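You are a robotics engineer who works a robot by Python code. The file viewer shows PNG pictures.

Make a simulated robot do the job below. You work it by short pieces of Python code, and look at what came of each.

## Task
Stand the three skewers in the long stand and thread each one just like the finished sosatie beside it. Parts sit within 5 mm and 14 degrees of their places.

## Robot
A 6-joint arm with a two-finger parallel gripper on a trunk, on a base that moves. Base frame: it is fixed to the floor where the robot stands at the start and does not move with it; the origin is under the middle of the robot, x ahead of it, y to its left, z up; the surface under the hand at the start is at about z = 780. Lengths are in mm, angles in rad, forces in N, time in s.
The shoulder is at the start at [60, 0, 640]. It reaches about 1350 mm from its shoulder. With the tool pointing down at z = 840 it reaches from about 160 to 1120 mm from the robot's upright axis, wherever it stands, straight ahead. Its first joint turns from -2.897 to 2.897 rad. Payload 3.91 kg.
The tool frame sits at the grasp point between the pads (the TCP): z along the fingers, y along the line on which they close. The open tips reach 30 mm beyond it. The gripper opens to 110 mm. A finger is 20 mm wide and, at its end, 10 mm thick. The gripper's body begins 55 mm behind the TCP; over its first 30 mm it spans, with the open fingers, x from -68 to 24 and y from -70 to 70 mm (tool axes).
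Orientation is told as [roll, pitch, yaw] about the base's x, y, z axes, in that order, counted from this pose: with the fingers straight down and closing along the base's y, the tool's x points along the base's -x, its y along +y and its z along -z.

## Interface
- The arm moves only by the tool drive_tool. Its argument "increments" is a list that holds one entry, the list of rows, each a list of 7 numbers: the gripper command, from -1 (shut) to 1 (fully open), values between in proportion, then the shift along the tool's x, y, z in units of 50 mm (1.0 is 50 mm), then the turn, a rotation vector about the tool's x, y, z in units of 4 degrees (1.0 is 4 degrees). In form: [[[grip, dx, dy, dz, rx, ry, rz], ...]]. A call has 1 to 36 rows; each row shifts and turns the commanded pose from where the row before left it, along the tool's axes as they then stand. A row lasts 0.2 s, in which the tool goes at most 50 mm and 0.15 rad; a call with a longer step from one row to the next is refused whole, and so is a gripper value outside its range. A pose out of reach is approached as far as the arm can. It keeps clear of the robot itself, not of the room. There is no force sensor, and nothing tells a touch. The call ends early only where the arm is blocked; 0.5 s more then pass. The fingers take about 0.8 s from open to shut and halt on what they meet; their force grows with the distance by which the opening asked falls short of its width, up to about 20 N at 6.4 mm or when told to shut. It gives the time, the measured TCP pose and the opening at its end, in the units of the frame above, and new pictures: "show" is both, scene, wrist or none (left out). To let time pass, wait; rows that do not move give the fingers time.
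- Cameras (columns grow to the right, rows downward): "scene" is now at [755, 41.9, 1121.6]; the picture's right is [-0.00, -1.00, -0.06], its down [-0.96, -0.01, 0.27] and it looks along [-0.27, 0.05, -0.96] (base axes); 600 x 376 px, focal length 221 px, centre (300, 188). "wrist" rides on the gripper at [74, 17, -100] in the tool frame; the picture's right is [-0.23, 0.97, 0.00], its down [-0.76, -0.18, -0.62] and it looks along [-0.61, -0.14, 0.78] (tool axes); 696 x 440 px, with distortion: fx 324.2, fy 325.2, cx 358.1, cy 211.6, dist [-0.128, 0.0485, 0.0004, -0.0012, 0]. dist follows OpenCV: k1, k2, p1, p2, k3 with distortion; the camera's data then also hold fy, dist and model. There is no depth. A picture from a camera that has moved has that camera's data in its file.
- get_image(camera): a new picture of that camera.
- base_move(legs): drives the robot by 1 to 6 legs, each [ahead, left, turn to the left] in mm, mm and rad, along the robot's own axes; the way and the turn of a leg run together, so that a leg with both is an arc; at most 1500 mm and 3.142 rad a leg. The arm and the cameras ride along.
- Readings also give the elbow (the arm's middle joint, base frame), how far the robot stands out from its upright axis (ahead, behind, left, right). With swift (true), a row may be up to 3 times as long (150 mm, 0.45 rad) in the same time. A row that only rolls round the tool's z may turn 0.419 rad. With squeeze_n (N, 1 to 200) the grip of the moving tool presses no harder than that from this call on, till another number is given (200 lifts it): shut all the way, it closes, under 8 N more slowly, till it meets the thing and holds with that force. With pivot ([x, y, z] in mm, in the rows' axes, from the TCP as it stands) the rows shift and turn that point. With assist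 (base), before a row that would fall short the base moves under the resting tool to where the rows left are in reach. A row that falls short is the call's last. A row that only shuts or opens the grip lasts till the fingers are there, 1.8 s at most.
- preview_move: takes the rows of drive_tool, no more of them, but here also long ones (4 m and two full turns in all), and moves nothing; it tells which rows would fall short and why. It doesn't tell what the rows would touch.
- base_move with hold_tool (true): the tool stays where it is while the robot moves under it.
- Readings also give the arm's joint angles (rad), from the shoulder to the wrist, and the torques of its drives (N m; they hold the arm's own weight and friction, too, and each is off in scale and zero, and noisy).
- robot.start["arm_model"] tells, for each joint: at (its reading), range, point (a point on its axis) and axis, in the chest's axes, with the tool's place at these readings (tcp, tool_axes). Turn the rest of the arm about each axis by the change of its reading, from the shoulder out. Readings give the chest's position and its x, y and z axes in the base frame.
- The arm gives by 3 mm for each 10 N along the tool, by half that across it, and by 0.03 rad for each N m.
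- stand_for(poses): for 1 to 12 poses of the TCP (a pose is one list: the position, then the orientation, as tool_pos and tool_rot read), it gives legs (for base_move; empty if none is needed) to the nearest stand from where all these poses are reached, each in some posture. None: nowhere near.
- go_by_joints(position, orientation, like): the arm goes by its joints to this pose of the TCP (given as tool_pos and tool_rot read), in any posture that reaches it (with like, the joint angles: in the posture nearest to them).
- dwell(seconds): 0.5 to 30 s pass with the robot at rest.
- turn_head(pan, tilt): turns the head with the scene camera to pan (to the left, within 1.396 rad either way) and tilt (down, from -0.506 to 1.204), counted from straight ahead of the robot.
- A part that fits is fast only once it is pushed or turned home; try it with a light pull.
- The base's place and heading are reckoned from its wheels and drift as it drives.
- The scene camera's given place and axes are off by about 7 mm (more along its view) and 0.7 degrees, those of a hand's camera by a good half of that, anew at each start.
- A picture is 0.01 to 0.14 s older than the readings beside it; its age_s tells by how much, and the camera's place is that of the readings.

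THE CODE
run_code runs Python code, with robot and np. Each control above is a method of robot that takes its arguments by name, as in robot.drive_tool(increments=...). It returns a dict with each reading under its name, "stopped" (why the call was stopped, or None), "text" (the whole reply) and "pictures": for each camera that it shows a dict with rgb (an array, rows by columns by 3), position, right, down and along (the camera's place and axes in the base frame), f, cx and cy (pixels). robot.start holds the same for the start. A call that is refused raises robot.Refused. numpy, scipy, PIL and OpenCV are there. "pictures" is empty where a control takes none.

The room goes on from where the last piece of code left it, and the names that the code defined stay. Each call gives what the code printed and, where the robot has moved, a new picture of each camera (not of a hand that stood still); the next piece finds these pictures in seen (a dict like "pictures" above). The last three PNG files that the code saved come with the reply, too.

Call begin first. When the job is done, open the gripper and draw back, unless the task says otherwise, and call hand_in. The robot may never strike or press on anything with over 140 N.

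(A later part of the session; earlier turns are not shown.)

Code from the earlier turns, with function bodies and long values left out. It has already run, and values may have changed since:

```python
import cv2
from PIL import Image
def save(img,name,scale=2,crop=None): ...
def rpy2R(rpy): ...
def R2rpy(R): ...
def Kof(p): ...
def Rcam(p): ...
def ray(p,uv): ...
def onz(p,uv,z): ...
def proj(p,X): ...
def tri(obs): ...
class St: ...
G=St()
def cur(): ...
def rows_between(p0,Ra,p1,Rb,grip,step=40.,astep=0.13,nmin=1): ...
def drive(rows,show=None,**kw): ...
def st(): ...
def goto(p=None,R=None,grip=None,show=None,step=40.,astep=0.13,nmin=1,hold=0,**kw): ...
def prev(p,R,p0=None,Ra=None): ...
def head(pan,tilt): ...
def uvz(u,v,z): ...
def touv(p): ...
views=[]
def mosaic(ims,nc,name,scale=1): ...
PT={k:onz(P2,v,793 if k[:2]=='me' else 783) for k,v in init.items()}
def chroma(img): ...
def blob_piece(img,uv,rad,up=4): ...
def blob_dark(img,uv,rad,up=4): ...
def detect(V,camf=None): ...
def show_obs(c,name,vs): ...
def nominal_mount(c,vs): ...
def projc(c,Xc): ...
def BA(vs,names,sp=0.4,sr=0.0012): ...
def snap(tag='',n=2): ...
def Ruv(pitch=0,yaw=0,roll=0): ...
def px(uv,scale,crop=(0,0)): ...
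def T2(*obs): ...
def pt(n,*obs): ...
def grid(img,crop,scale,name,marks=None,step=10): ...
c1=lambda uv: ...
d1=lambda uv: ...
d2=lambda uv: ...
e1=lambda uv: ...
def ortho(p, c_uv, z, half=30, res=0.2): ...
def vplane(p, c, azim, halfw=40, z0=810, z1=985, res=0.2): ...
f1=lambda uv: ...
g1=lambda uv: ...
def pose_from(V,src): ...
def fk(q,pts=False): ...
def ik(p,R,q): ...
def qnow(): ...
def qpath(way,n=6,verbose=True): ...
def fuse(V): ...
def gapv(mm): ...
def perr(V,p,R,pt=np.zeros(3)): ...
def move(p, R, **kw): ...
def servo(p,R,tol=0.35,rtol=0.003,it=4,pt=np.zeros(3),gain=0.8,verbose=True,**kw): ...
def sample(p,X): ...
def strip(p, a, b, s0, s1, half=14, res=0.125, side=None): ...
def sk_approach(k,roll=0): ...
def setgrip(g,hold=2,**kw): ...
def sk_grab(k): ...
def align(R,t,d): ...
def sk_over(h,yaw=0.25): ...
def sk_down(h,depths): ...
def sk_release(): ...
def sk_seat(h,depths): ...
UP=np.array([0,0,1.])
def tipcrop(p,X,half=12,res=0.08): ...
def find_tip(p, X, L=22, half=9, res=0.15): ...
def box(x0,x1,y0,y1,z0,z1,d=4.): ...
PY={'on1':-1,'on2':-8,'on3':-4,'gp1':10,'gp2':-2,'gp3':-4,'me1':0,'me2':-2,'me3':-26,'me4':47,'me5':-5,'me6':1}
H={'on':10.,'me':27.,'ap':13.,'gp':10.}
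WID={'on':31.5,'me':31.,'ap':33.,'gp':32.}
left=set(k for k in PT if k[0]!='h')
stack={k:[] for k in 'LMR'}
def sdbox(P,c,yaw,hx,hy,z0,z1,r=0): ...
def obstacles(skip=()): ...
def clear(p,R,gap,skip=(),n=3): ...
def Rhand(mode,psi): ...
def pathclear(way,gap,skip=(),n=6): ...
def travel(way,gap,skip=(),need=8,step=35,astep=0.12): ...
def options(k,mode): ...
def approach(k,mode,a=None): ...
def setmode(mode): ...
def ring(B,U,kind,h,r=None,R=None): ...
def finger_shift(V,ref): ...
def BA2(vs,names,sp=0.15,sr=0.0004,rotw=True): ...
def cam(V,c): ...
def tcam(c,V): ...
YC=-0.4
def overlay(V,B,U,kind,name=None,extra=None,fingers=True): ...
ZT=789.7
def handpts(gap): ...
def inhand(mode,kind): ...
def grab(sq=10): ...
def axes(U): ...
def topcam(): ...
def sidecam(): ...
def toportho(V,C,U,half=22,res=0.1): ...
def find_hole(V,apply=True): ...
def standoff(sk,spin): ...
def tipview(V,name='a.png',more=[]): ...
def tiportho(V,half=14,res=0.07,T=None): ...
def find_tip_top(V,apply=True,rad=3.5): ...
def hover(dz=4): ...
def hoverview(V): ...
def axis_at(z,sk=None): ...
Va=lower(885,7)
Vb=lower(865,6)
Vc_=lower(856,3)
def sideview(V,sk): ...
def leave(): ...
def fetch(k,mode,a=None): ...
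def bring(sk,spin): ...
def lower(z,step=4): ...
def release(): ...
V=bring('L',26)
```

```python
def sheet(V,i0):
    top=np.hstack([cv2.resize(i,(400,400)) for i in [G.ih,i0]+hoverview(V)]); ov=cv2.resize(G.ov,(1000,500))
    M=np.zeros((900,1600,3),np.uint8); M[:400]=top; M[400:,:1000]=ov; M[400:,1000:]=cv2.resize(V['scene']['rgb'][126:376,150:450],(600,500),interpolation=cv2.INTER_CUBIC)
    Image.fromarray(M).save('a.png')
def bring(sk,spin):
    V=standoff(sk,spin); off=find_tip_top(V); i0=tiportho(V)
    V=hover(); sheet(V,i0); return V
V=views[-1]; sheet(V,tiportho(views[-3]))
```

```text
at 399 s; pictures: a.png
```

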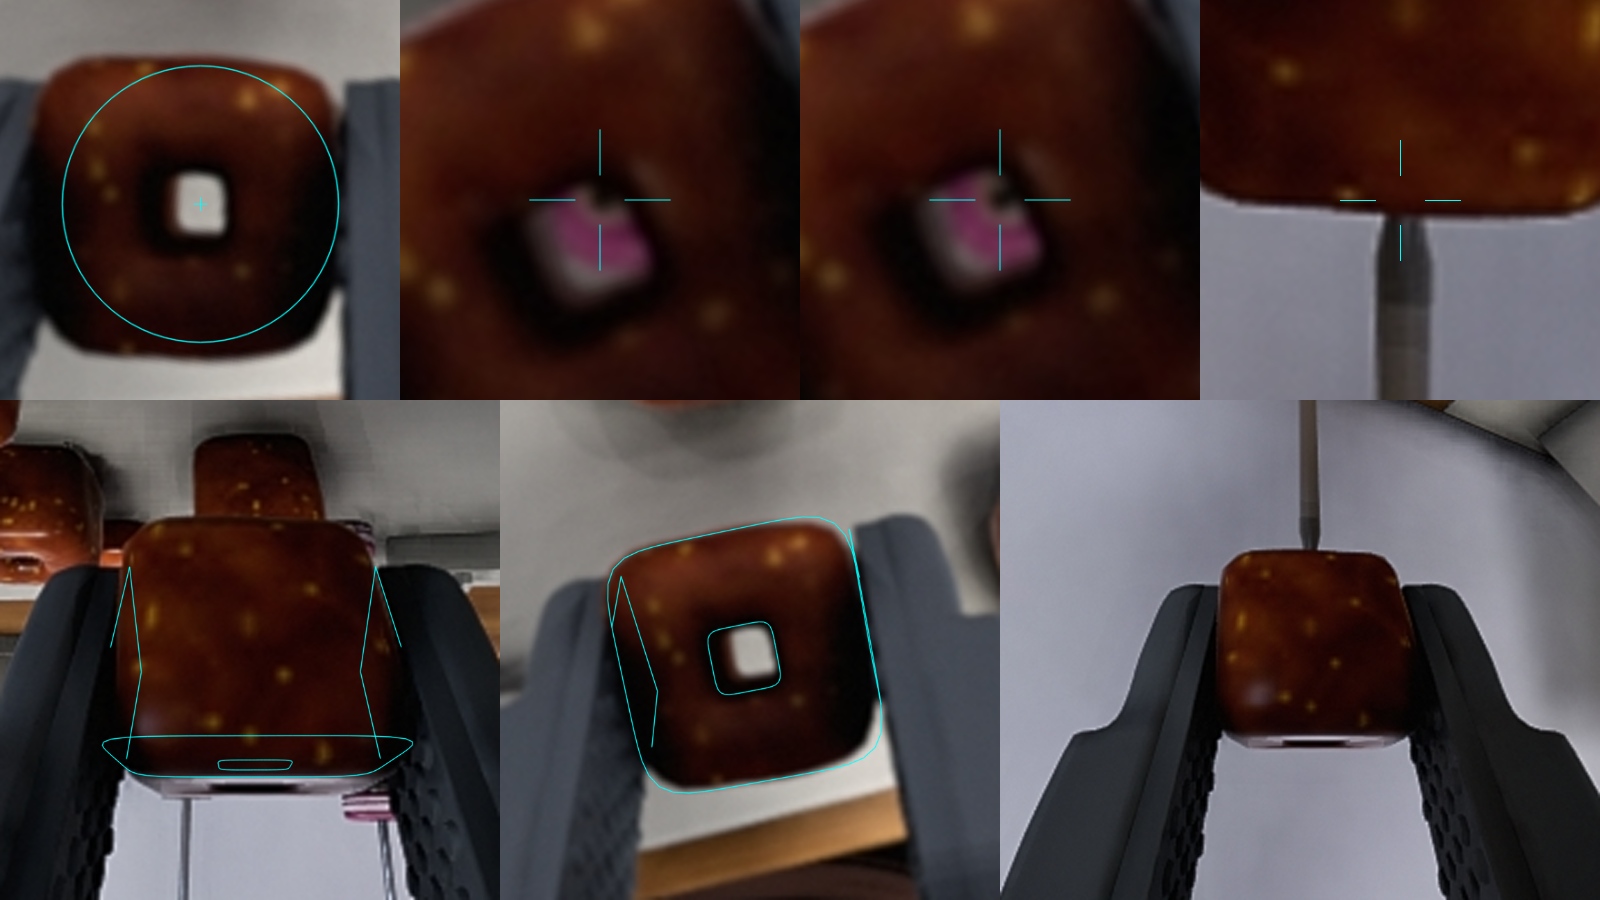

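```python
LV=[853.2,863.7,890.7,903.7,914.0,941.0]
def thread():
    zs=LV[len(stack[G.sk])]; steps=[(969,2.5),(961,3)]+[(z,6) for z in (945,915,890,870) if z>zs+10]+[(zs+5,5)]
    Vs=[]
    for z,stp in steps:
        V=lower(z,stp); Vs.append(V)
        if G.dt[1]>2.3 or G.ez>3.2: 
            mosaic([V_[sidecam()]['rgb'][60:340,180:480] for V_ in Vs],4,'a.png',1.3); raise RuntimeError('load')
    Vs.append(lower(zs+1.0-np.clip(G.ez,-1,1.5),2))
    V=release(); Vs.append(V)
    f=lambda V_:cv2.resize(V_['scene']['rgb'][100:376,170:440] if G.mode==2 else V_['wrist']['rgb'][0:276,230:500],(405,414),interpolation=cv2.INTER_CUBIC)
    M=np.hstack([f(Vs[1]),f(Vs[-2]),f(Vs[-1]),cv2.resize(sideview(V,G.sk),(170,414))]); Image.fromarray(M).save('a.png')
    return V
V=thread()
```

```text
z 968.9 err [ 0.13 -0.48 -0.09] dtq [-0.2  -0.29  0.09  0.18] gap 30.8 (13.5, 'finger', 'skL')
z 959.4 err [-1.31 -0.27 -1.6 ] dtq [ 0.68  0.08 -0.27 -0.02] gap 30.8 (13.5, 'finger', 'skL')
z 944.3 err [-1.22  0.74 -0.7 ] dtq [ 0.32  0.    0.23 -0.16] gap 30.8 (13.5, 'finger', 'skL')
z 914.6 err [-0.47 -0.32 -0.39] dtq [-1.22 -0.23 -0.07  0.23] gap 30.8 (13.4, 'finger', 'skL')
z 889.6 err [ 0.07 -0.   -0.4 ] dtq [-0.19  0.65 -0.17  0.  ] gap 30.8 (12.8, 'body', 'skL')
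z 868.5 err [-0.57  0.58 -0.21] dtq [ 0.34 -0.16  0.15 -0.04] gap 30.8 (10.6, 'body', 'skL')
z 864.7 err [-0.12  0.62 -0.22] dtq [ 0.45  0.65  0.11 -0.21] gap 30.8 (10.6, 'body', 'skL')
path ((12.7, 'body', 'skL'), 0.6, 0.86)
at 414 s; pictures: scene, wrist, a.png
```

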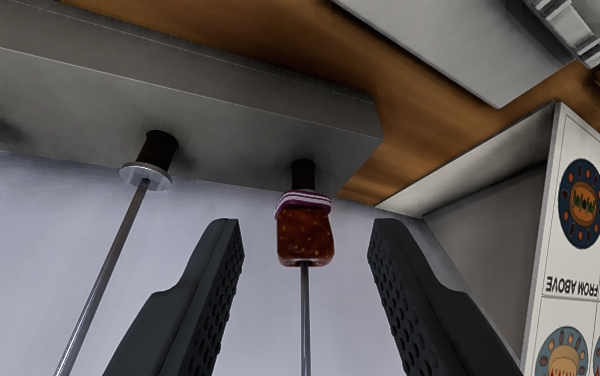

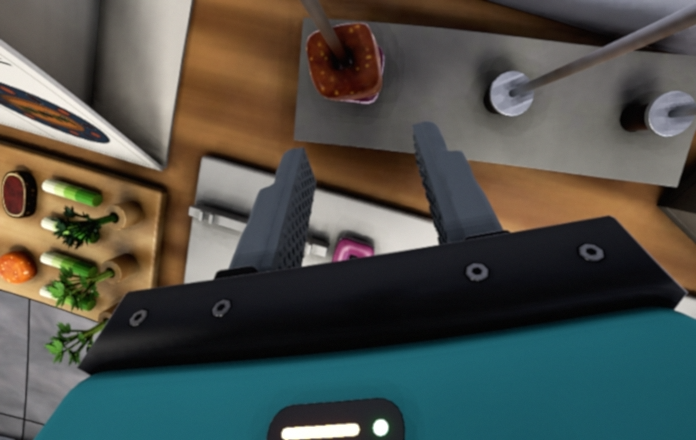

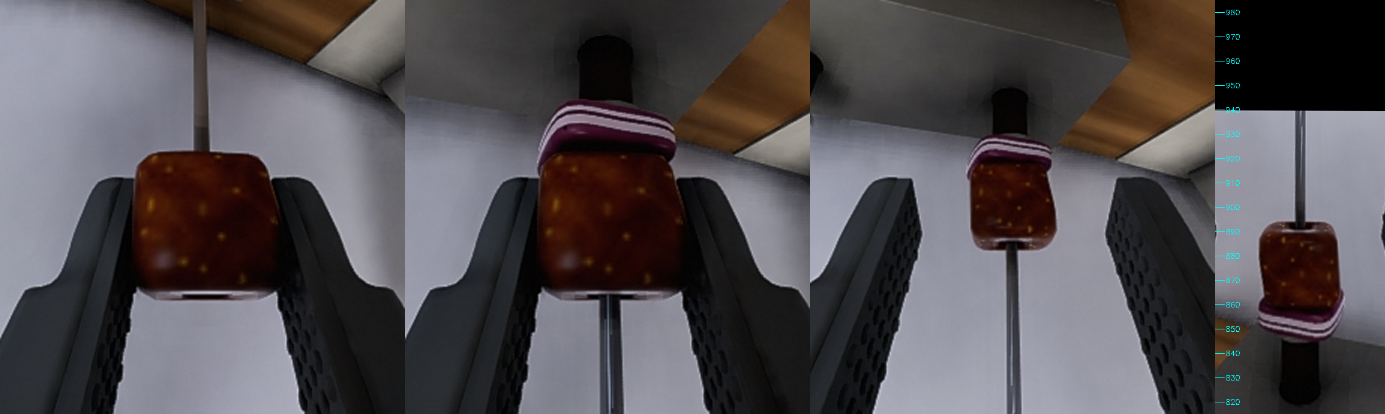

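```python
V=fetch('ap4',2); V=bring('L',15)
```

```text
path ((29.2, 'finger', 'stL'), 0.57, 0.92)
ap4 [(9.0, 0, (15.5, 'head', 'gp3')), (8.75, 15, (11.0, 'head', 'gp3'))]
path ((30.2, 'finger', 'me4'), 0.49, 0.83)
Traceback (most recent call last):
  File "code54", line 1, in <module>
    V=fetch('ap4',2); V=bring('L',15)
  File "code51", line 6, in fetch
    leave(); V=approach(k,mode,a); V=grab()
               ~~~~~~~~^^^^^^^^^^
  File "code38", line 50, in approach
    V=servo(c-R@B,R,pt=B,it=2,tol=0.8,rtol=0.02,step=3,verbose=False)
  File "code20", line 24, in servo
    if np.linalg.norm(G.bp)>8 or np.linalg.norm(G.br)>0.03: raise RuntimeError('bias too large')
                                                            ^^^^^^^^^^^^^^^^^^^^^^^^^^^^^^^^^^^^
RuntimeError: bias too large
at 426 s; pictures: scene, wrist
```

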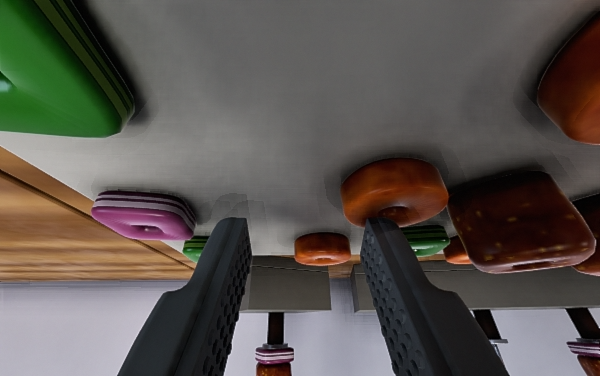

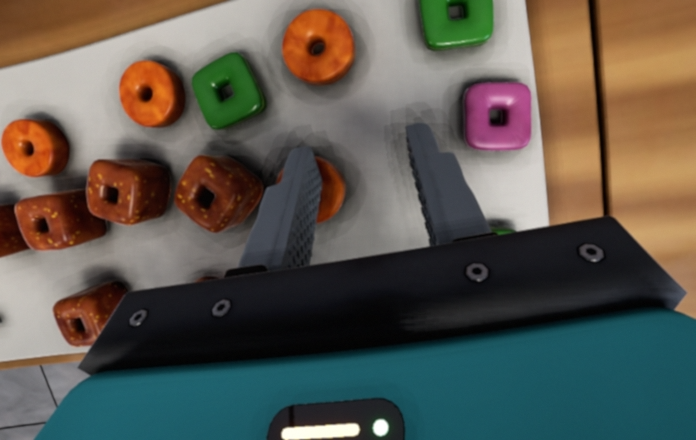

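```python
print(G.bp,G.br); c=np.r_[PT['ap4'][:2],ZT]
for V_ in views[-6:]: print(V_['tag'],touv(V_['p']+V_['R']@G.B0-c),touv(V_['cp']+V_['cR']@G.B0-c),V_['tq'],V_['gap'])
old=views[-6:]
goto(G.cp+UP*50,step=10); V=snap('up')
ims=[]
for V_ in old[1:]+[V]:
    p=cam(V_,'wrist'); ims.append(grid(p['rgb'],(100,0,600,280),1.2,None,[proj(p,PT[k]) for k in left]))
mosaic(ims,3,'a.png')
```

```text
[ -0.35   0.6  -12.54] [-0.02  0.    0.01]
released [135.09 257.64  97.79] [132.62 257.81  97.33] [-0.92, -19.48, 0.2, -19.7, 0.33, -0.34, -0.18] 47.7
servo [ 1.65  0.78 38.11] [ 0.  0. 40.] [-0.95, -19.28, 0.01, -19.18, 0.36, -0.18, -0.04] 42.3
servo [-0.09  0.23 40.66] [-1.32 -0.62 41.51] [-0.13, -18.68, -0.94, -19.38, 0.26, -0.28, -0.03] 42.3
servo [-0.62 -0.77 10.91] [-1.32 -0.62  5.51] [1.25, -11.55, -0.28, -10.03, -1.14, 0.74, -0.15] 42.5
servo [-0.5  -0.64 10.85] [-0.82 -0.01 -0.01] [-0.42, -4.3, -0.51, -3.08, -1.9, 1.31, -0.52] 42.2
servo [-0.56 -0.22 10.76] [-0.82 -0.01 -4.01] [-1.33, -0.84, 0.7, 3.43, -2.51, 2.22, -0.57] 41.5
at 427 s; pictures: scene, wrist, a.png
```

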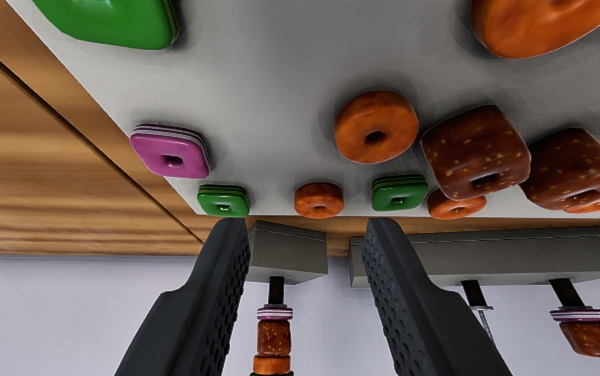

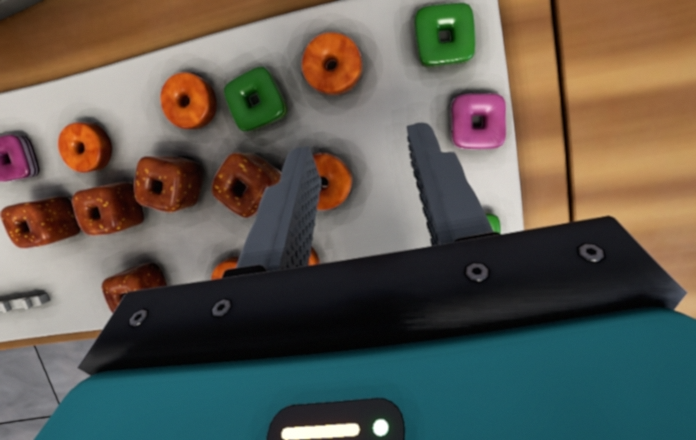

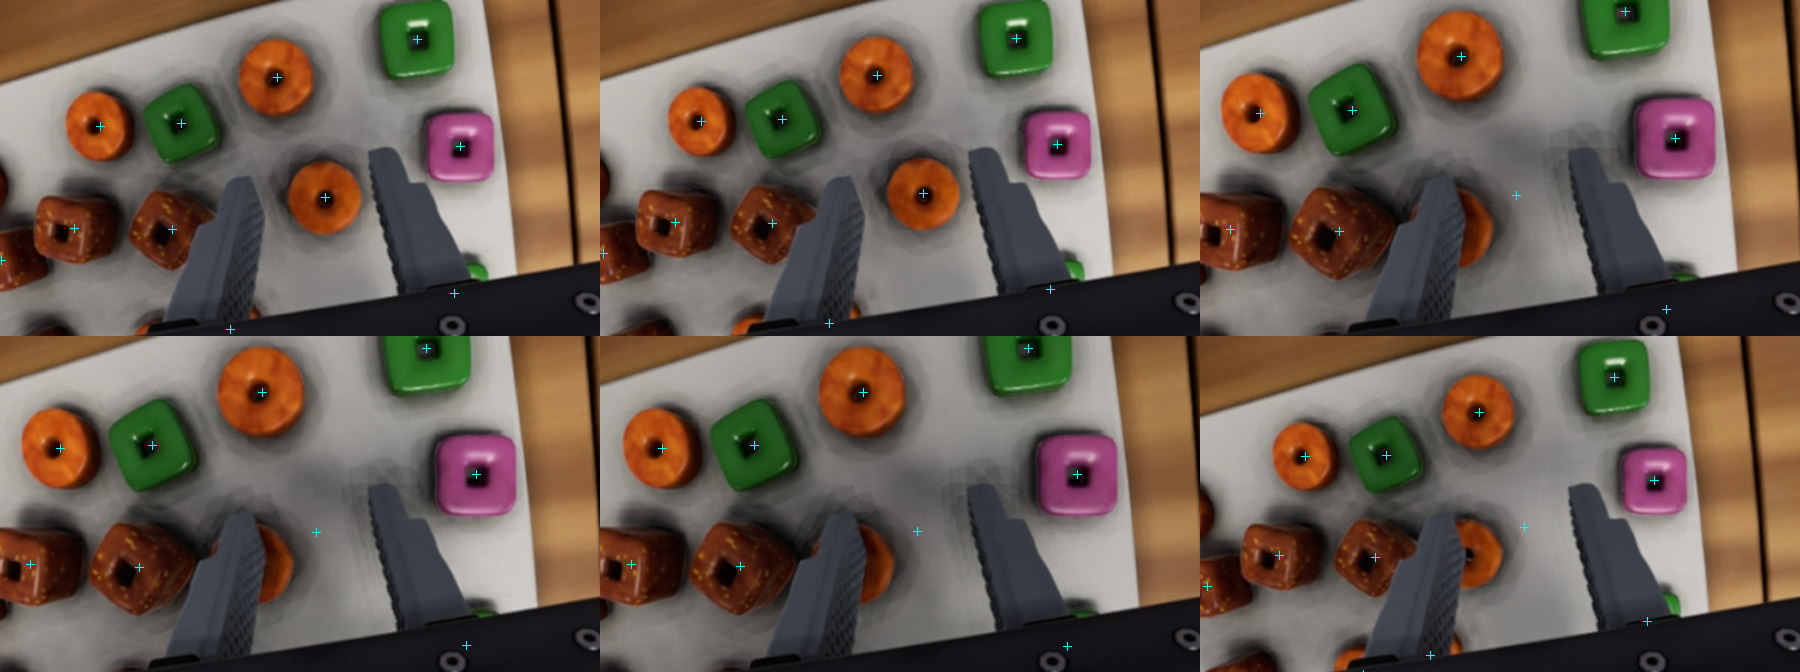

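```python
G.bp[:]=0;G.br[:]=0
R=Rhand(2,0)
move(uvz(505,-370,900),R,step=15); Va=snap('look')
move(uvz(470,-330,900),R,step=20); Vb=snap('look')
def locate(V,k,c=None,guess=None):
    c=c or topcam(); p=cam(V,c); X=PT[k] if guess is None else guess; d=(X-p['position'])@p['along']
    uv=proj(p,X)
    if not(0<uv[0]<p['rgb'].shape[1] and 0<uv[1]<p['rgb'].shape[0]): return None
    b=blob_piece(p['rgb'],uv,19*p['f']/d)
    if b is None: return None
    return onz(p,b[0],PT[k][2])
g=uvz(524,-360,796)
for V_ in(Va,Vb):
    for k in sorted(left):
        X=locate(V_,k,None,g if k=='ap4' else None)
        if X is not None: print(k,touv(X-PT[k])[:2],end='; ')
    print()
mosaic([ortho(cam(V_,'wrist'),(530,-360),800,80,0.25) for V_ in(Va,Vb)],2,'a.png')
mosaic([V_['scene']['rgb'] for V_ in old[2:4]],2,'b.png',1.5)
```

```text
ap1 [-0.13 -0.13]; ap2 [-0.24  0.11]; ap3 [-0.02  0.32]; ap4 [-7.09 31.  ]; ap6 [-1.51 -4.02]; gp1 [-0.27  0.34]; gp3 [ 1.28 -4.58]; me1 [-0.04 -0.9 ]; me6 [-0.12 -1.12]; on1 [0.14 0.4 ]; on2 [-0.    0.29]; 
ap1 [-0.1   0.02]; ap4 [-6.88 30.75]; ap6 [-0.2   0.69]; gp3 [0.   0.16]; me1 [ 0.06 -0.61]; me2 [ 0.03 -0.62]; me3 [-0.31 -0.08]; me4 [0.12 0.19]; me6 [-0.11 -0.56]; on1 [0.06 0.46]; on2 [ 0.04 -0.  ];
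at 431 s; pictures: scene, wrist, a.png, b.png
```

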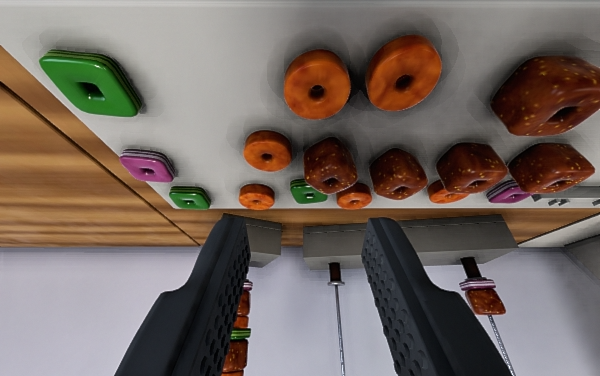

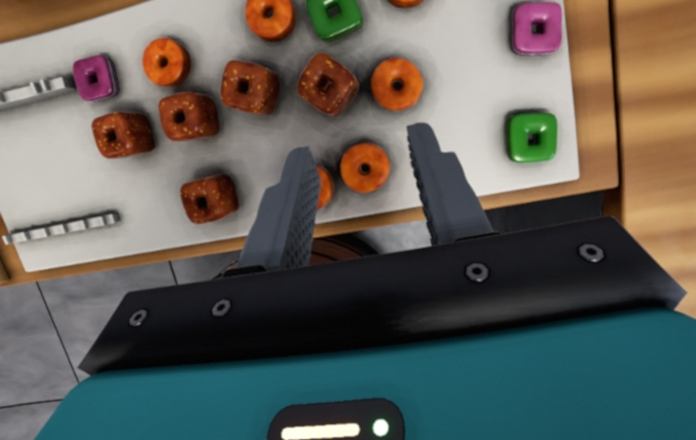

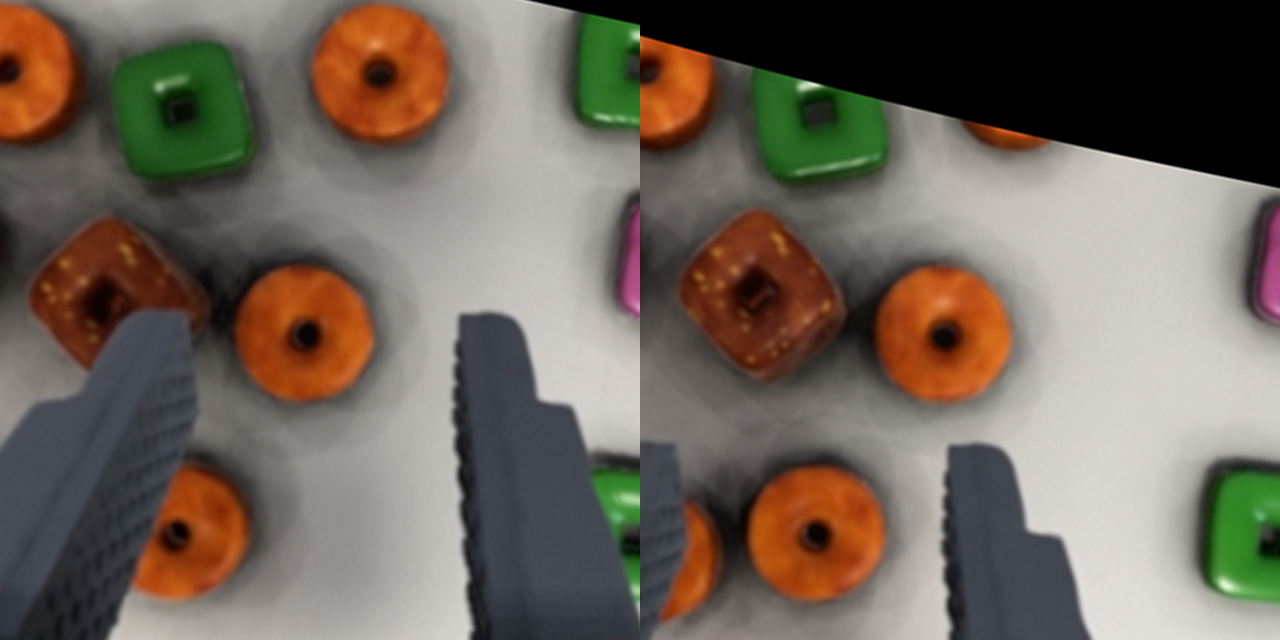

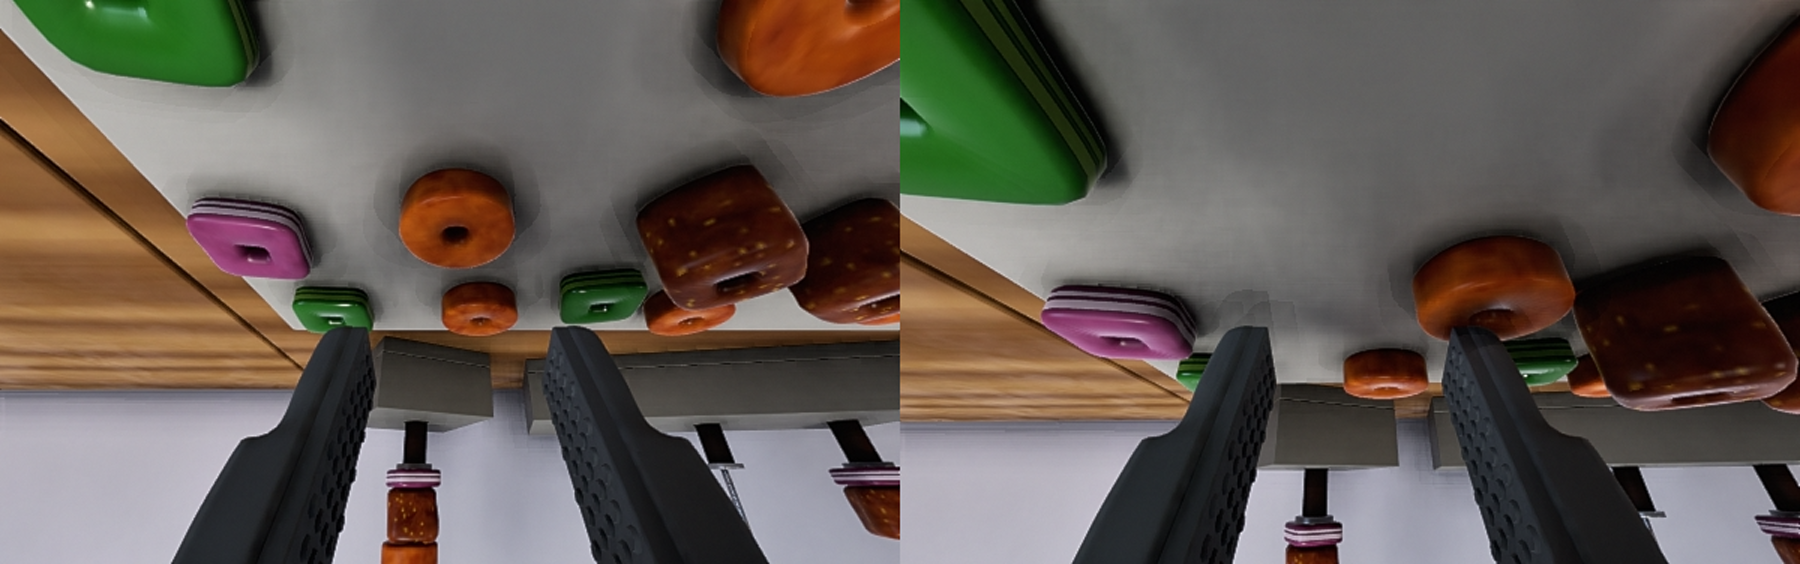

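```python
PT['ap4']=PT['ap4']+uvz(-7.0,30.9,0)
def guard(V,tq0,what):
    if V['tq'][3]-tq0>2.8:
        goto(G.cp+UP*25,step=8); snap('abort'); raise RuntimeError('load at '+what+' %.1f'%(V['tq'][3]-tq0))
def approach(k,mode,a=None):
    setmode(mode); o=options(k,mode); print(k,o[:2]); a=o[0][1] if a is None else a
    if o[0][2][0]<2: raise RuntimeError('no room')
    kind=k[:2]; G.k=k; G.psi=a
    B,U=inhand(mode,kind); G.B0=B;G.U0=U; R=Rhand(mode,np.radians(a)); c=np.r_[PT[k][:2],ZT]; G.Rp=R
    G.bp[:]=0;G.br[:]=0; gap=WID[kind]+9; G.grip=gapv(gap)
    mid=uvz(min(touv(c)[0],560),touv(c)[1],950)-R@B
    travel([(mid,R),(c+[0,0,50]-R@B,R)],gap)
    V=servo(c+[0,0,45]-R@B,R,pt=B,it=1,tol=0.5,rtol=0.006,verbose=False); tq0=np.mean([V['tq'][3],views[-2]['tq'][3]]) if views[-2]['tag']=='servo' else V['tq'][3]
    hs=H[kind]+4
    for h,stp in [(hs,10),(hs*0.55,4),(4,4),(0,3)]:
        p=c+UP*h-R@B; move(p,R,step=stp,hold=2 if h==hs else 0); V=snap('desc',1); guard(V,tq0,'h=%.0f'%h)
        ep,er=perr(V,p,R,B); G.bp-=np.clip(0.6*ep,-1.5,1.5)
        if h in(hs,0):
            d=where(V,k); print('h',h,'piece seen off by',d)
            if d is None or np.linalg.norm(d)>2.5:
                overlay(V,V['R'].T@(c-V['p']),U,kind,'a.png'); raise RuntimeError('piece not where expected')
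    if ep[2]>0.9 or np.linalg.norm(ep[:2])>1.3:
        move(p,R,step=3); V=snap('desc',1); guard(V,tq0,'end'); ep,er=perr(V,p,R,B)
    print('err',touv(ep),'dtq',round(V['tq'][3]-tq0,1))
    return V
def where(V,k):
    # centre of the coloured top face in the overhead camera, by a ring-shaped template
    kind=k[:2]; im=ortho(cam(V,topcam()),touv(PT[k]),ZT+H[kind]-2,26,0.25); f=im.astype(np.float32)
    ch=(f.max(2)-f.min(2))/(f.max(2)+6); m=(ch>0.4).astype(np.float32)
    a=(np.arange(161)-80)*0.25; du,dv=np.meshgrid(-a,-a,indexing='ij'); y=np.radians(PY.get(k,0))
    x1=du*np.cos(y)+dv*np.sin(y);x2=-du*np.sin(y)+dv*np.cos(y); n=2 if kind=='ap' else 6
    r=(np.abs(x1)**n+np.abs(x2)**n)**(1/n); w=WID[kind]/2
    T=((r<w)&(r>6)).astype(np.float32)-((r>=w)&(r<w+3.5))
    res=cv2.matchTemplate(m,T.astype(np.float32),cv2.TM_CCORR)/((r<w)&(r>6)).sum()
    res=cv2.GaussianBlur(res,(0,0),2); j=np.unravel_index(res.argmax(),res.shape)
    if res.max()<0.55: return None
    return -(np.array(j)-(res.shape[0]-1)/2)*0.25
for k in sorted(left):
    if k[:2]=='ap': print(k,options(k,2)[:2],where(Va,k),where(Vb,k))
```

```text
ap1 [(-1.0, 0, (-1.0, 'head', 'me6')), (-1.25, 15, (-1.0, 'head', 'me6'))] [-0.38 -0.12] [-0.62 -0.12]
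ap2 [(1.4500000000000002, 75, (2.7, 'finger', 'me3')), (1.1, 90, (2.6, 'finger', 'me3'))] [-0.38  0.12] [-5.38 -1.62]
ap3 [(7.75, 75, (11.0, 'head', 'on2')), (7.5, 90, (11.0, 'head', 'gp2'))] [-1.38  0.38] None
ap4 [(8.0, 60, (10.7, 'finger', 'ap6')), (7.5, 90, (9.0, 'finger', 'ap6'))] [-0.38 -0.38] [-0.62  0.12]
ap5 [(7.75, 75, (11.4, 'finger', 'ap6')), (7.5, 90, (10.8, 'head', 'ap4'))] None None
ap6 [(5.05, 75, (6.3, 'finger', 'me4')), (4.6, 90, (6.1, 'finger', 'me4'))] [-0.12 -3.38] [-0.12  0.38]
at 431 s; pictures: none, as the robot has not moved
```

```python
V=fetch('ap4',2); V=bring('L',15)
```

```text
path ((72.5, 'finger', 'me4'), 0.43, 0.91)
ap4 [(8.0, 60, (10.7, 'finger', 'ap6')), (7.5, 90, (9.0, 'finger', 'ap6'))]
path ((35.0, 'finger', 'me4'), 0.5, 1.07)
h 17.0 piece seen off by [ 0.12 -0.62]
h 0 piece seen off by [-0.38 -0.62]
err [ 0.76 -0.39 -0.1 ] dtq 0.5
gap 33.1 33.1 B [-6.91 -0.4  31.66] U [ 0.47  0.   -0.88]
hole offset (y,e1) [-0.    1.49] area 34.8
path ((28.6, 'finger', 'skL'), 0.44, 1.0)
tip offset (u,v) [0.15 0.05] strength 50.4
hover err [-0.22  0.    0.23]
at 458 s; pictures: scene, wrist, a.png
```

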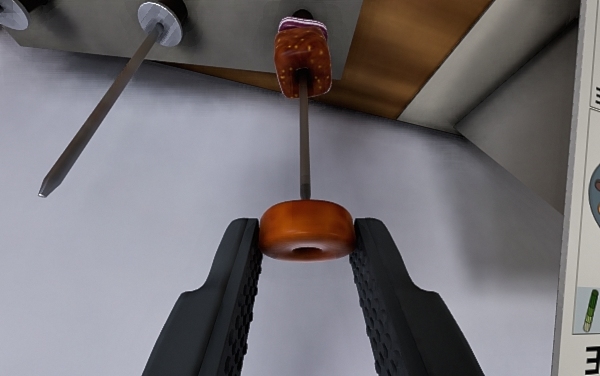

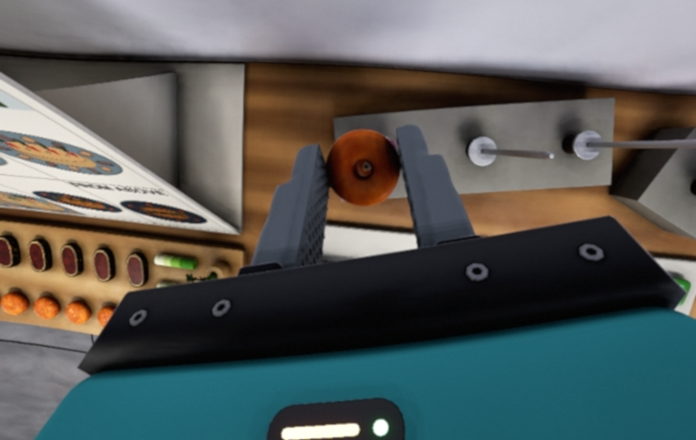

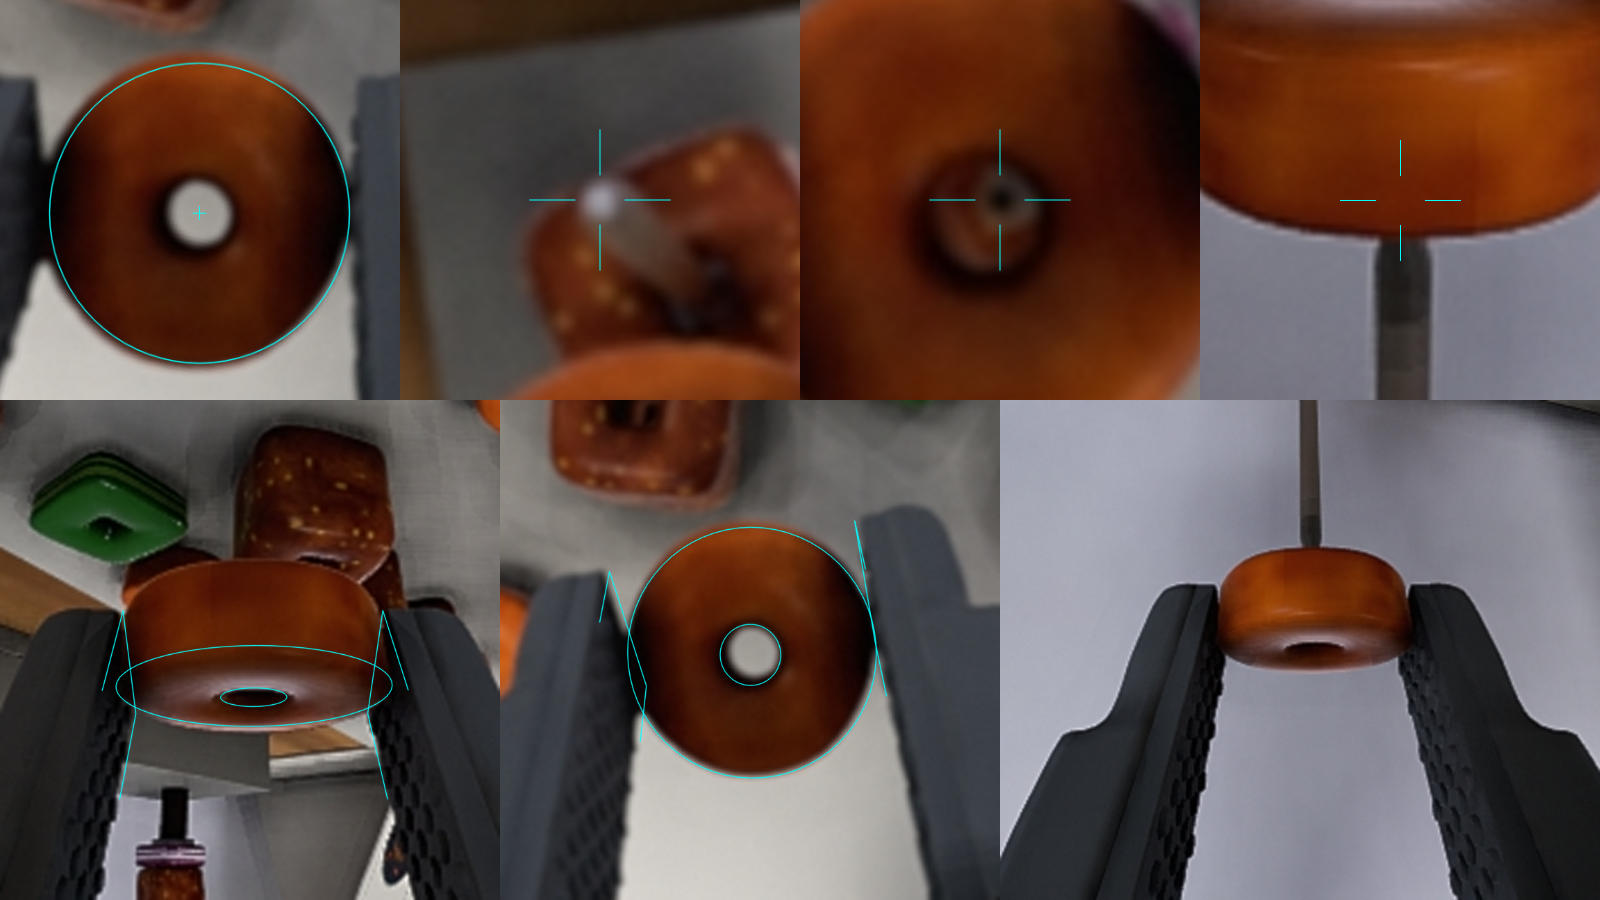

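```python
V=thread()
```

```text
z 968.9 err [-1.05  0.6  -0.06] dtq [-2.05 -1.22  0.04  0.13] gap 33.1 (13.5, 'finger', 'skL')
z 960.7 err [-0.84 -0.96 -0.28] dtq [ 1.07 -0.26 -0.03  0.09] gap 33.1 (13.5, 'finger', 'skL')
z 944.3 err [-0.75 -0.49 -0.68] dtq [ 0.38  0.63 -0.1   0.01] gap 33.1 (13.4, 'finger', 'skL')
z 915.2 err [-1.02  0.1   0.23] dtq [-0.84 -0.26  0.08 -0.1 ] gap 33.1 (13.3, 'finger', 'skL')
z 895.8 err [-0.84  0.01  0.13] dtq [-0.31  0.13 -0.02  0.17] gap 33.1 (13.2, 'finger', 'skL')
z 892.1 err [-0.04  0.89  0.56] dtq [-0.08 -1.18  0.09 -0.14] gap 33.1 (11.7, 'body', 'skL')
path ((13.8, 'body', 'skL'), 0.48, 0.82)
at 471 s; pictures: scene, wrist, a.png
```

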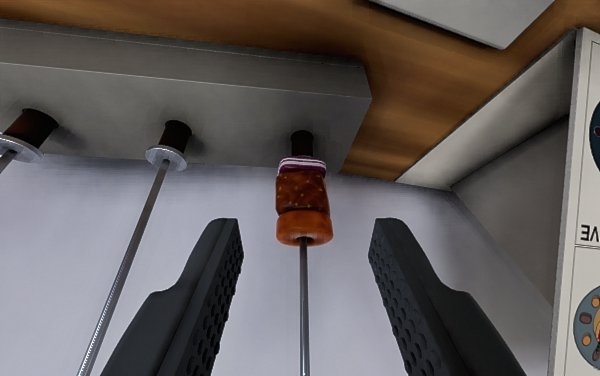

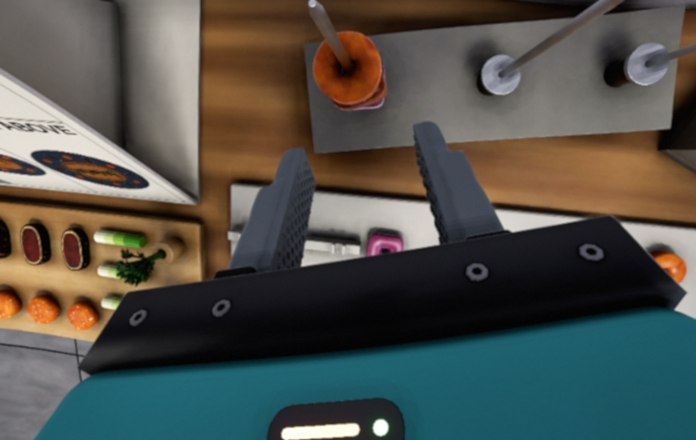

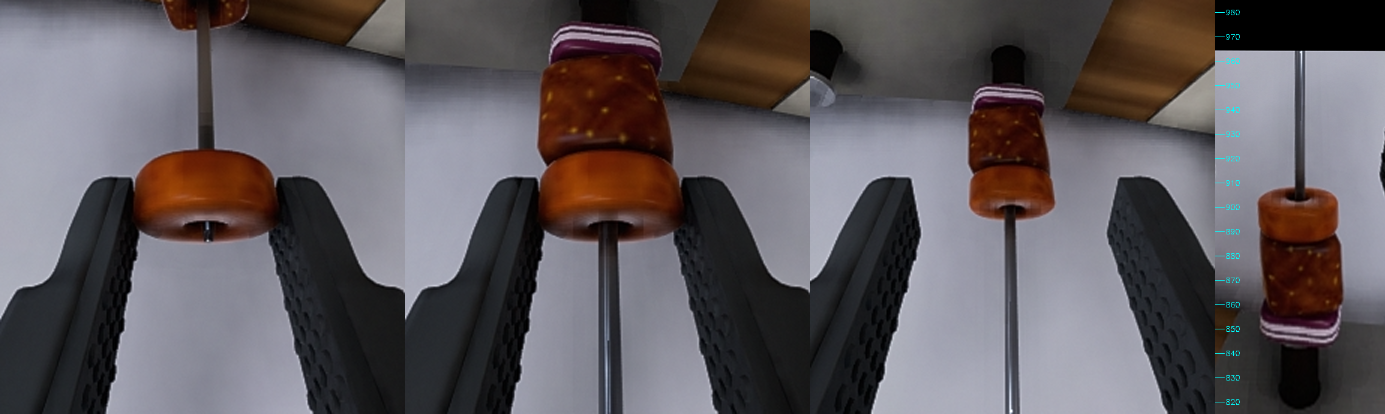

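```python
V=fetch('gp3',1); V=bring('L',-29.6)
```

```text
path ((32.8, 'finger', 'stL'), 0.52, 0.87)
path ((91.4, 'finger', 'skM'), 0.55, 0.93)
gp3 [(8.933333333333334, -4, (39.5, 'finger', 'on2')), (7.566666666666666, 86, (21.2, 'finger', 'on2'))]
path ((40.6, 'finger', 'gp3'), 0.48, 0.85)
h 14.0 piece seen off by [-0.38 -0.12]
Traceback (most recent call last):
  File "code60", line 1, in <module>
    V=fetch('gp3',1); V=bring('L',-29.6)
  File "code51", line 6, in fetch
    leave(); V=approach(k,mode,a); V=grab()
               ~~~~~~~~^^^^^^^^^^
  File "code57", line 17, in approach
    p=c+UP*h-R@B; move(p,R,step=stp,hold=2 if h==hs else 0); V=snap('desc',1); guard(V,tq0,'h=%.0f'%h)
                                                                               ~~~~~^^^^^^^^^^^^^^^^^^
  File "code57", line 5, in guard
    goto(G.cp+UP*25,step=8); snap('abort'); raise RuntimeError('load at '+what+' %.1f'%(V['tq'][3]-tq0))
                                            ^^^^^^^^^^^^^^^^^^^^^^^^^^^^^^^^^^^^^^^^^^^^^^^^^^^^^^^^^^^^
RuntimeError: load at h=0 3.5
at 494 s; pictures: scene, wrist
```

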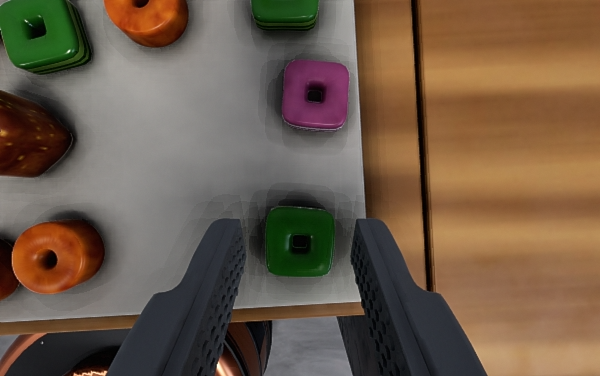

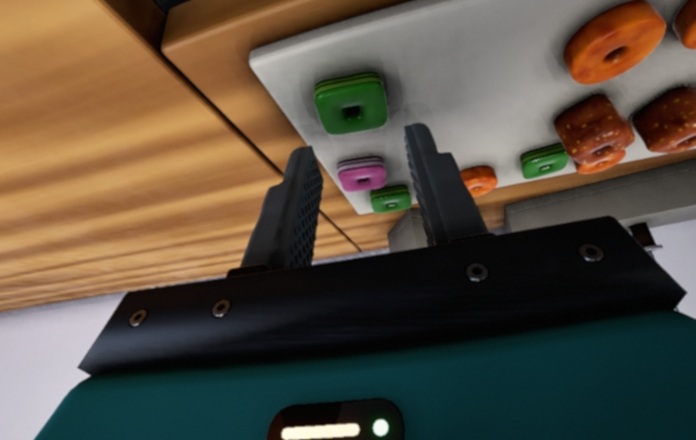

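```python
c=np.r_[PT['gp3'][:2],ZT]
for V_ in views[-7:]: print(V_['tag'],touv(V_['p']+V_['R']@G.B0-c),touv(V_['cp']+V_['cR']@G.B0-c),V_['tq'],V_['gap'])
V_=views[-2]; overlay(V_,V_['R'].T@(c-V_['p']),G.U0,'gp','a.png');
```

```text
servo [-0.53  2.71 45.15] [ 0.  0. 45.] [0.59, -17.28, -0.5, -19.1, 0.37, -0.28, 0.02] 39.9
servo [ 0.38  0.87 44.42] [ 0.42 -2.17 44.88] [-0.02, -18.53, -0.56, -19.68, 0.38, -0.34, 0.0] 39.9
desc [ 0.89 -0.   14.12] [ 0.42 -2.17 13.88] [0.25, -19.12, 0.21, -18.71, 0.53, -0.4, 0.01] 39.9
desc [ 0.86 -0.86  7.32] [-0.11 -2.17  7.51] [0.46, -19.22, 0.23, -18.23, 0.31, -0.32, -0.1] 39.9
desc [ 0.91 -0.21  4.22] [-0.63 -1.65  4.03] [0.0, -20.03, -0.53, -18.4, 0.45, -0.31, -0.14] 39.9
desc [0.35 0.12 0.58] [-1.18 -1.53 -0.1 ] [1.0, -18.66, -0.51, -15.85, 0.18, -0.01, -0.09] 39.9
abort [ 1.23  0.3  23.72] [-1.18 -1.53 24.9 ] [0.11, -19.66, 0.34, -18.37, 0.5, -0.21, -0.27] 39.9
at 494 s; pictures: a.png
```

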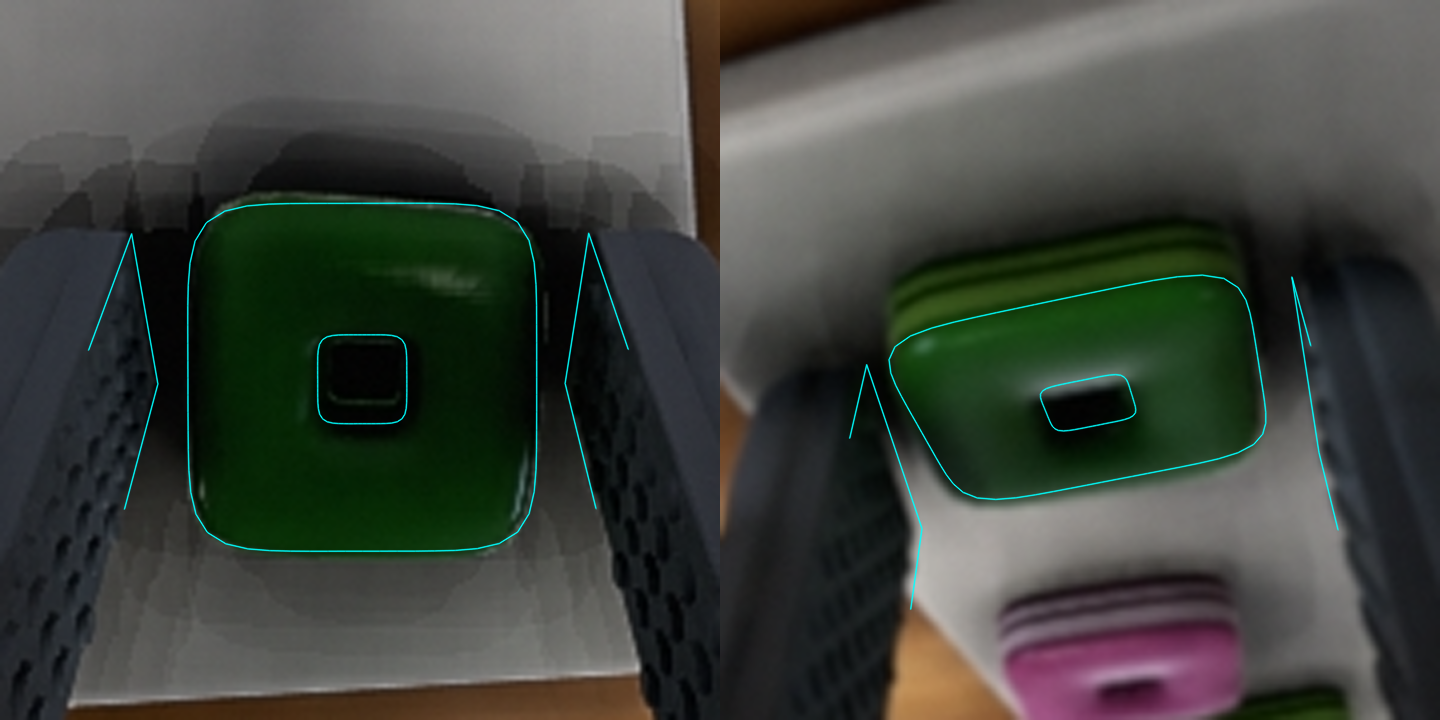

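```python
def inhand(mode,kind):
    R=Rhand(mode,0); fw=uvz(1,0,0); corner=np.array([9.3 if mode==1 else -9.3,YC,28.8])
    hc,df={'on':(2.0,4.),'gp':(2.2,2.5),'ap':(2.2,3.5),'me':(3.5,3.5 if mode==2 else 2.)}[kind]
    return corner+R.T@(fw*df-UP*hc), R.T@UP
V=fetch('gp3',1); V=bring('L',-29.6)
```

```text
path ((33.1, 'finger', 'gp3'), 0.47, 0.84)
gp3 [(8.933333333333334, -4, (39.0, 'finger', 'on2')), (7.566666666666666, 86, (21.9, 'finger', 'on2'))]
path ((41.7, 'finger', 'gp3'), 0.48, 0.85)
h 14.0 piece seen off by [-0.38 -0.12]
h 0 piece seen off by [-0.38  0.12]
err [ 0.34  0.65 -0.52] dtq 0.9
gap 31.4 31.4 B [ 8.23 -0.4  31.36] U [-0.5   0.   -0.87]
hole offset (y,e1) [-0.04 -0.42] area 36.1
path ((29.3, 'finger', 'skL'), 0.5, 0.86)
tip offset (u,v) [-0.25 -0.45] strength 83.2
hover err [-0.4   0.59  0.88]
at 520 s; pictures: scene, wrist, a.png
```

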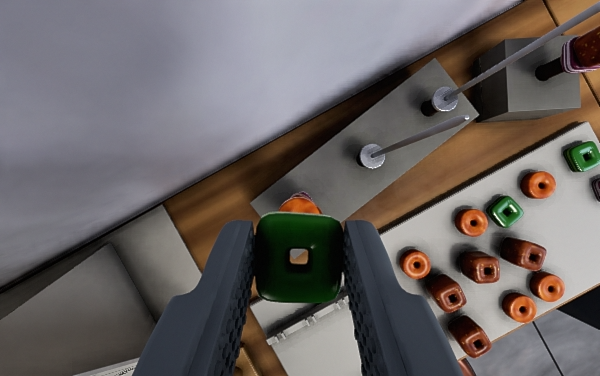

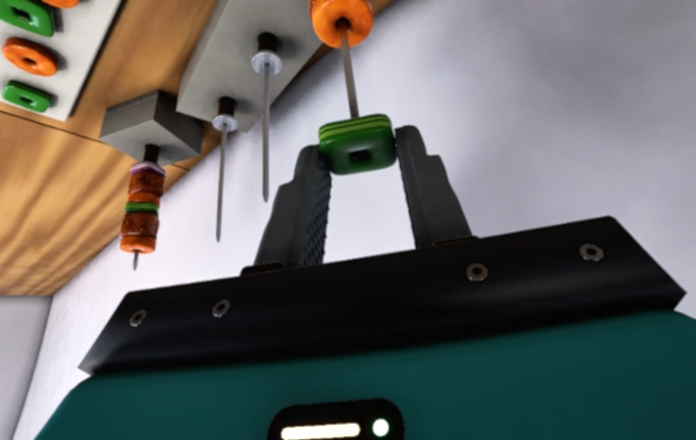

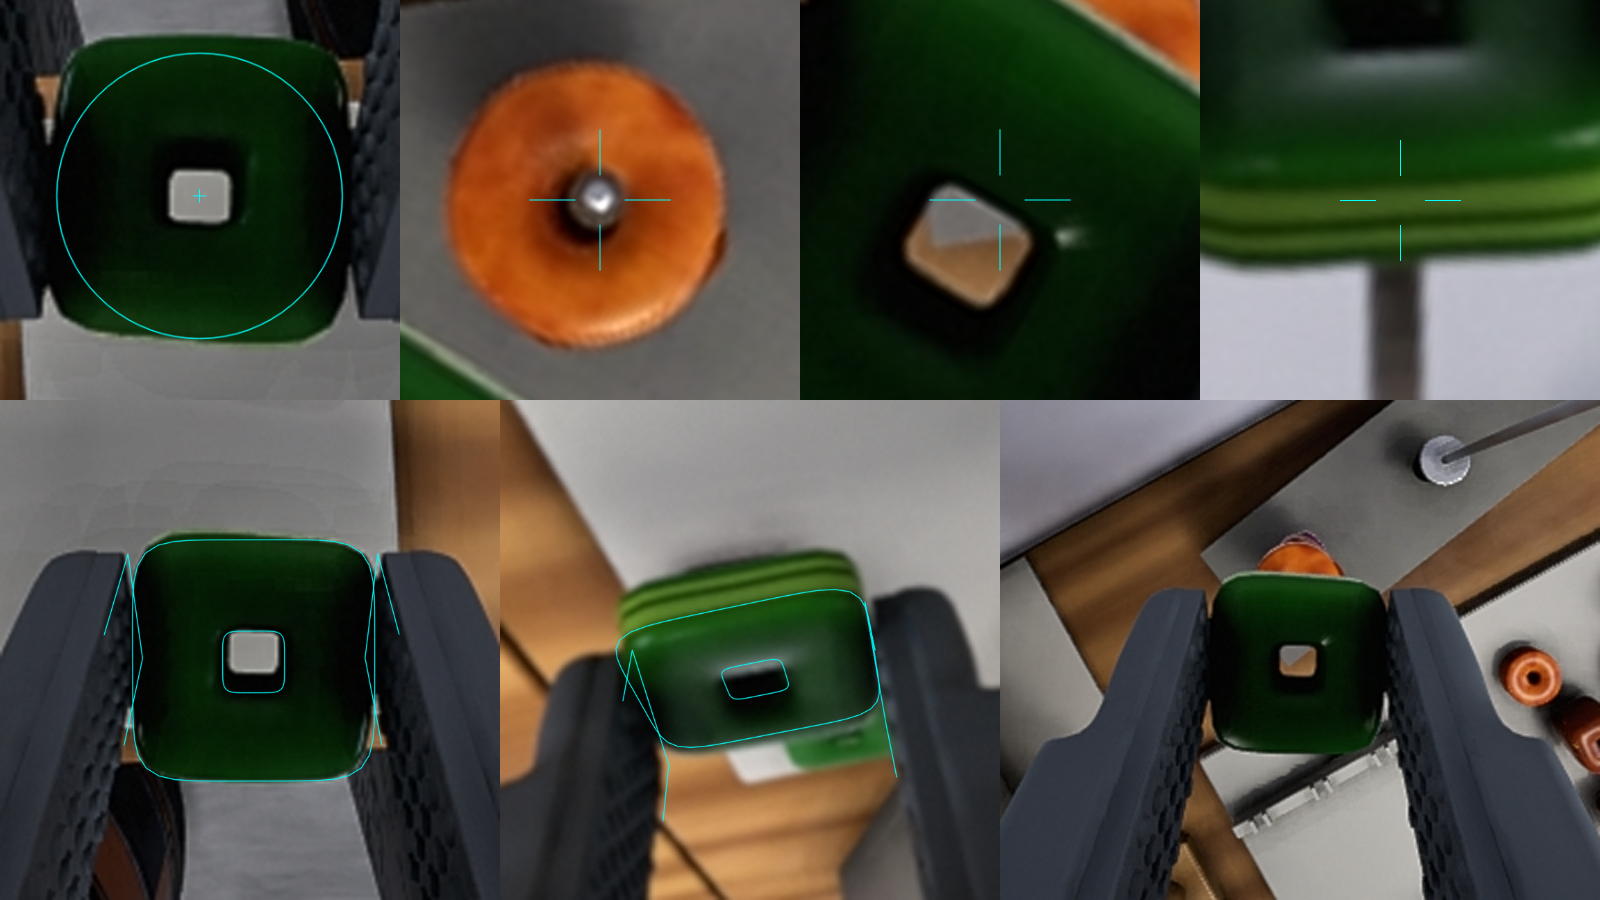

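```python
V=thread()
```

```text
z 968.8 err [ 1.36  0.2  -0.21] dtq [-0.17 -0.61  0.05 -0.09] gap 31.4 (13.5, 'finger', 'skL')
z 961.6 err [-0.01 -0.31  0.58] dtq [-0.34  1.16 -0.08  0.12] gap 31.4 (13.5, 'finger', 'skL')
z 946.1 err [0.14 0.86 1.09] dtq [-0.81 -0.28 -0.1   0.05] gap 31.4 (13.5, 'finger', 'skL')
z 915.7 err [-0.96  1.34  0.68] dtq [0.72 0.11 0.05 0.1 ] gap 31.4 (13.5, 'finger', 'skL')
z 908.8 err [-0.89  0.46  0.08] dtq [-0.1   0.72  0.06  0.06] gap 31.4 (13.5, 'finger', 'skL')
z 904.7 err [ 0.47 -0.2   0.07] dtq [ 0.1  -1.13  0.12  0.07] gap 31.4 (13.4, 'finger', 'skL')
path ((18.2, 'head', 'skL'), 0.61, 0.81)
at 535 s; pictures: scene, wrist, a.png
```

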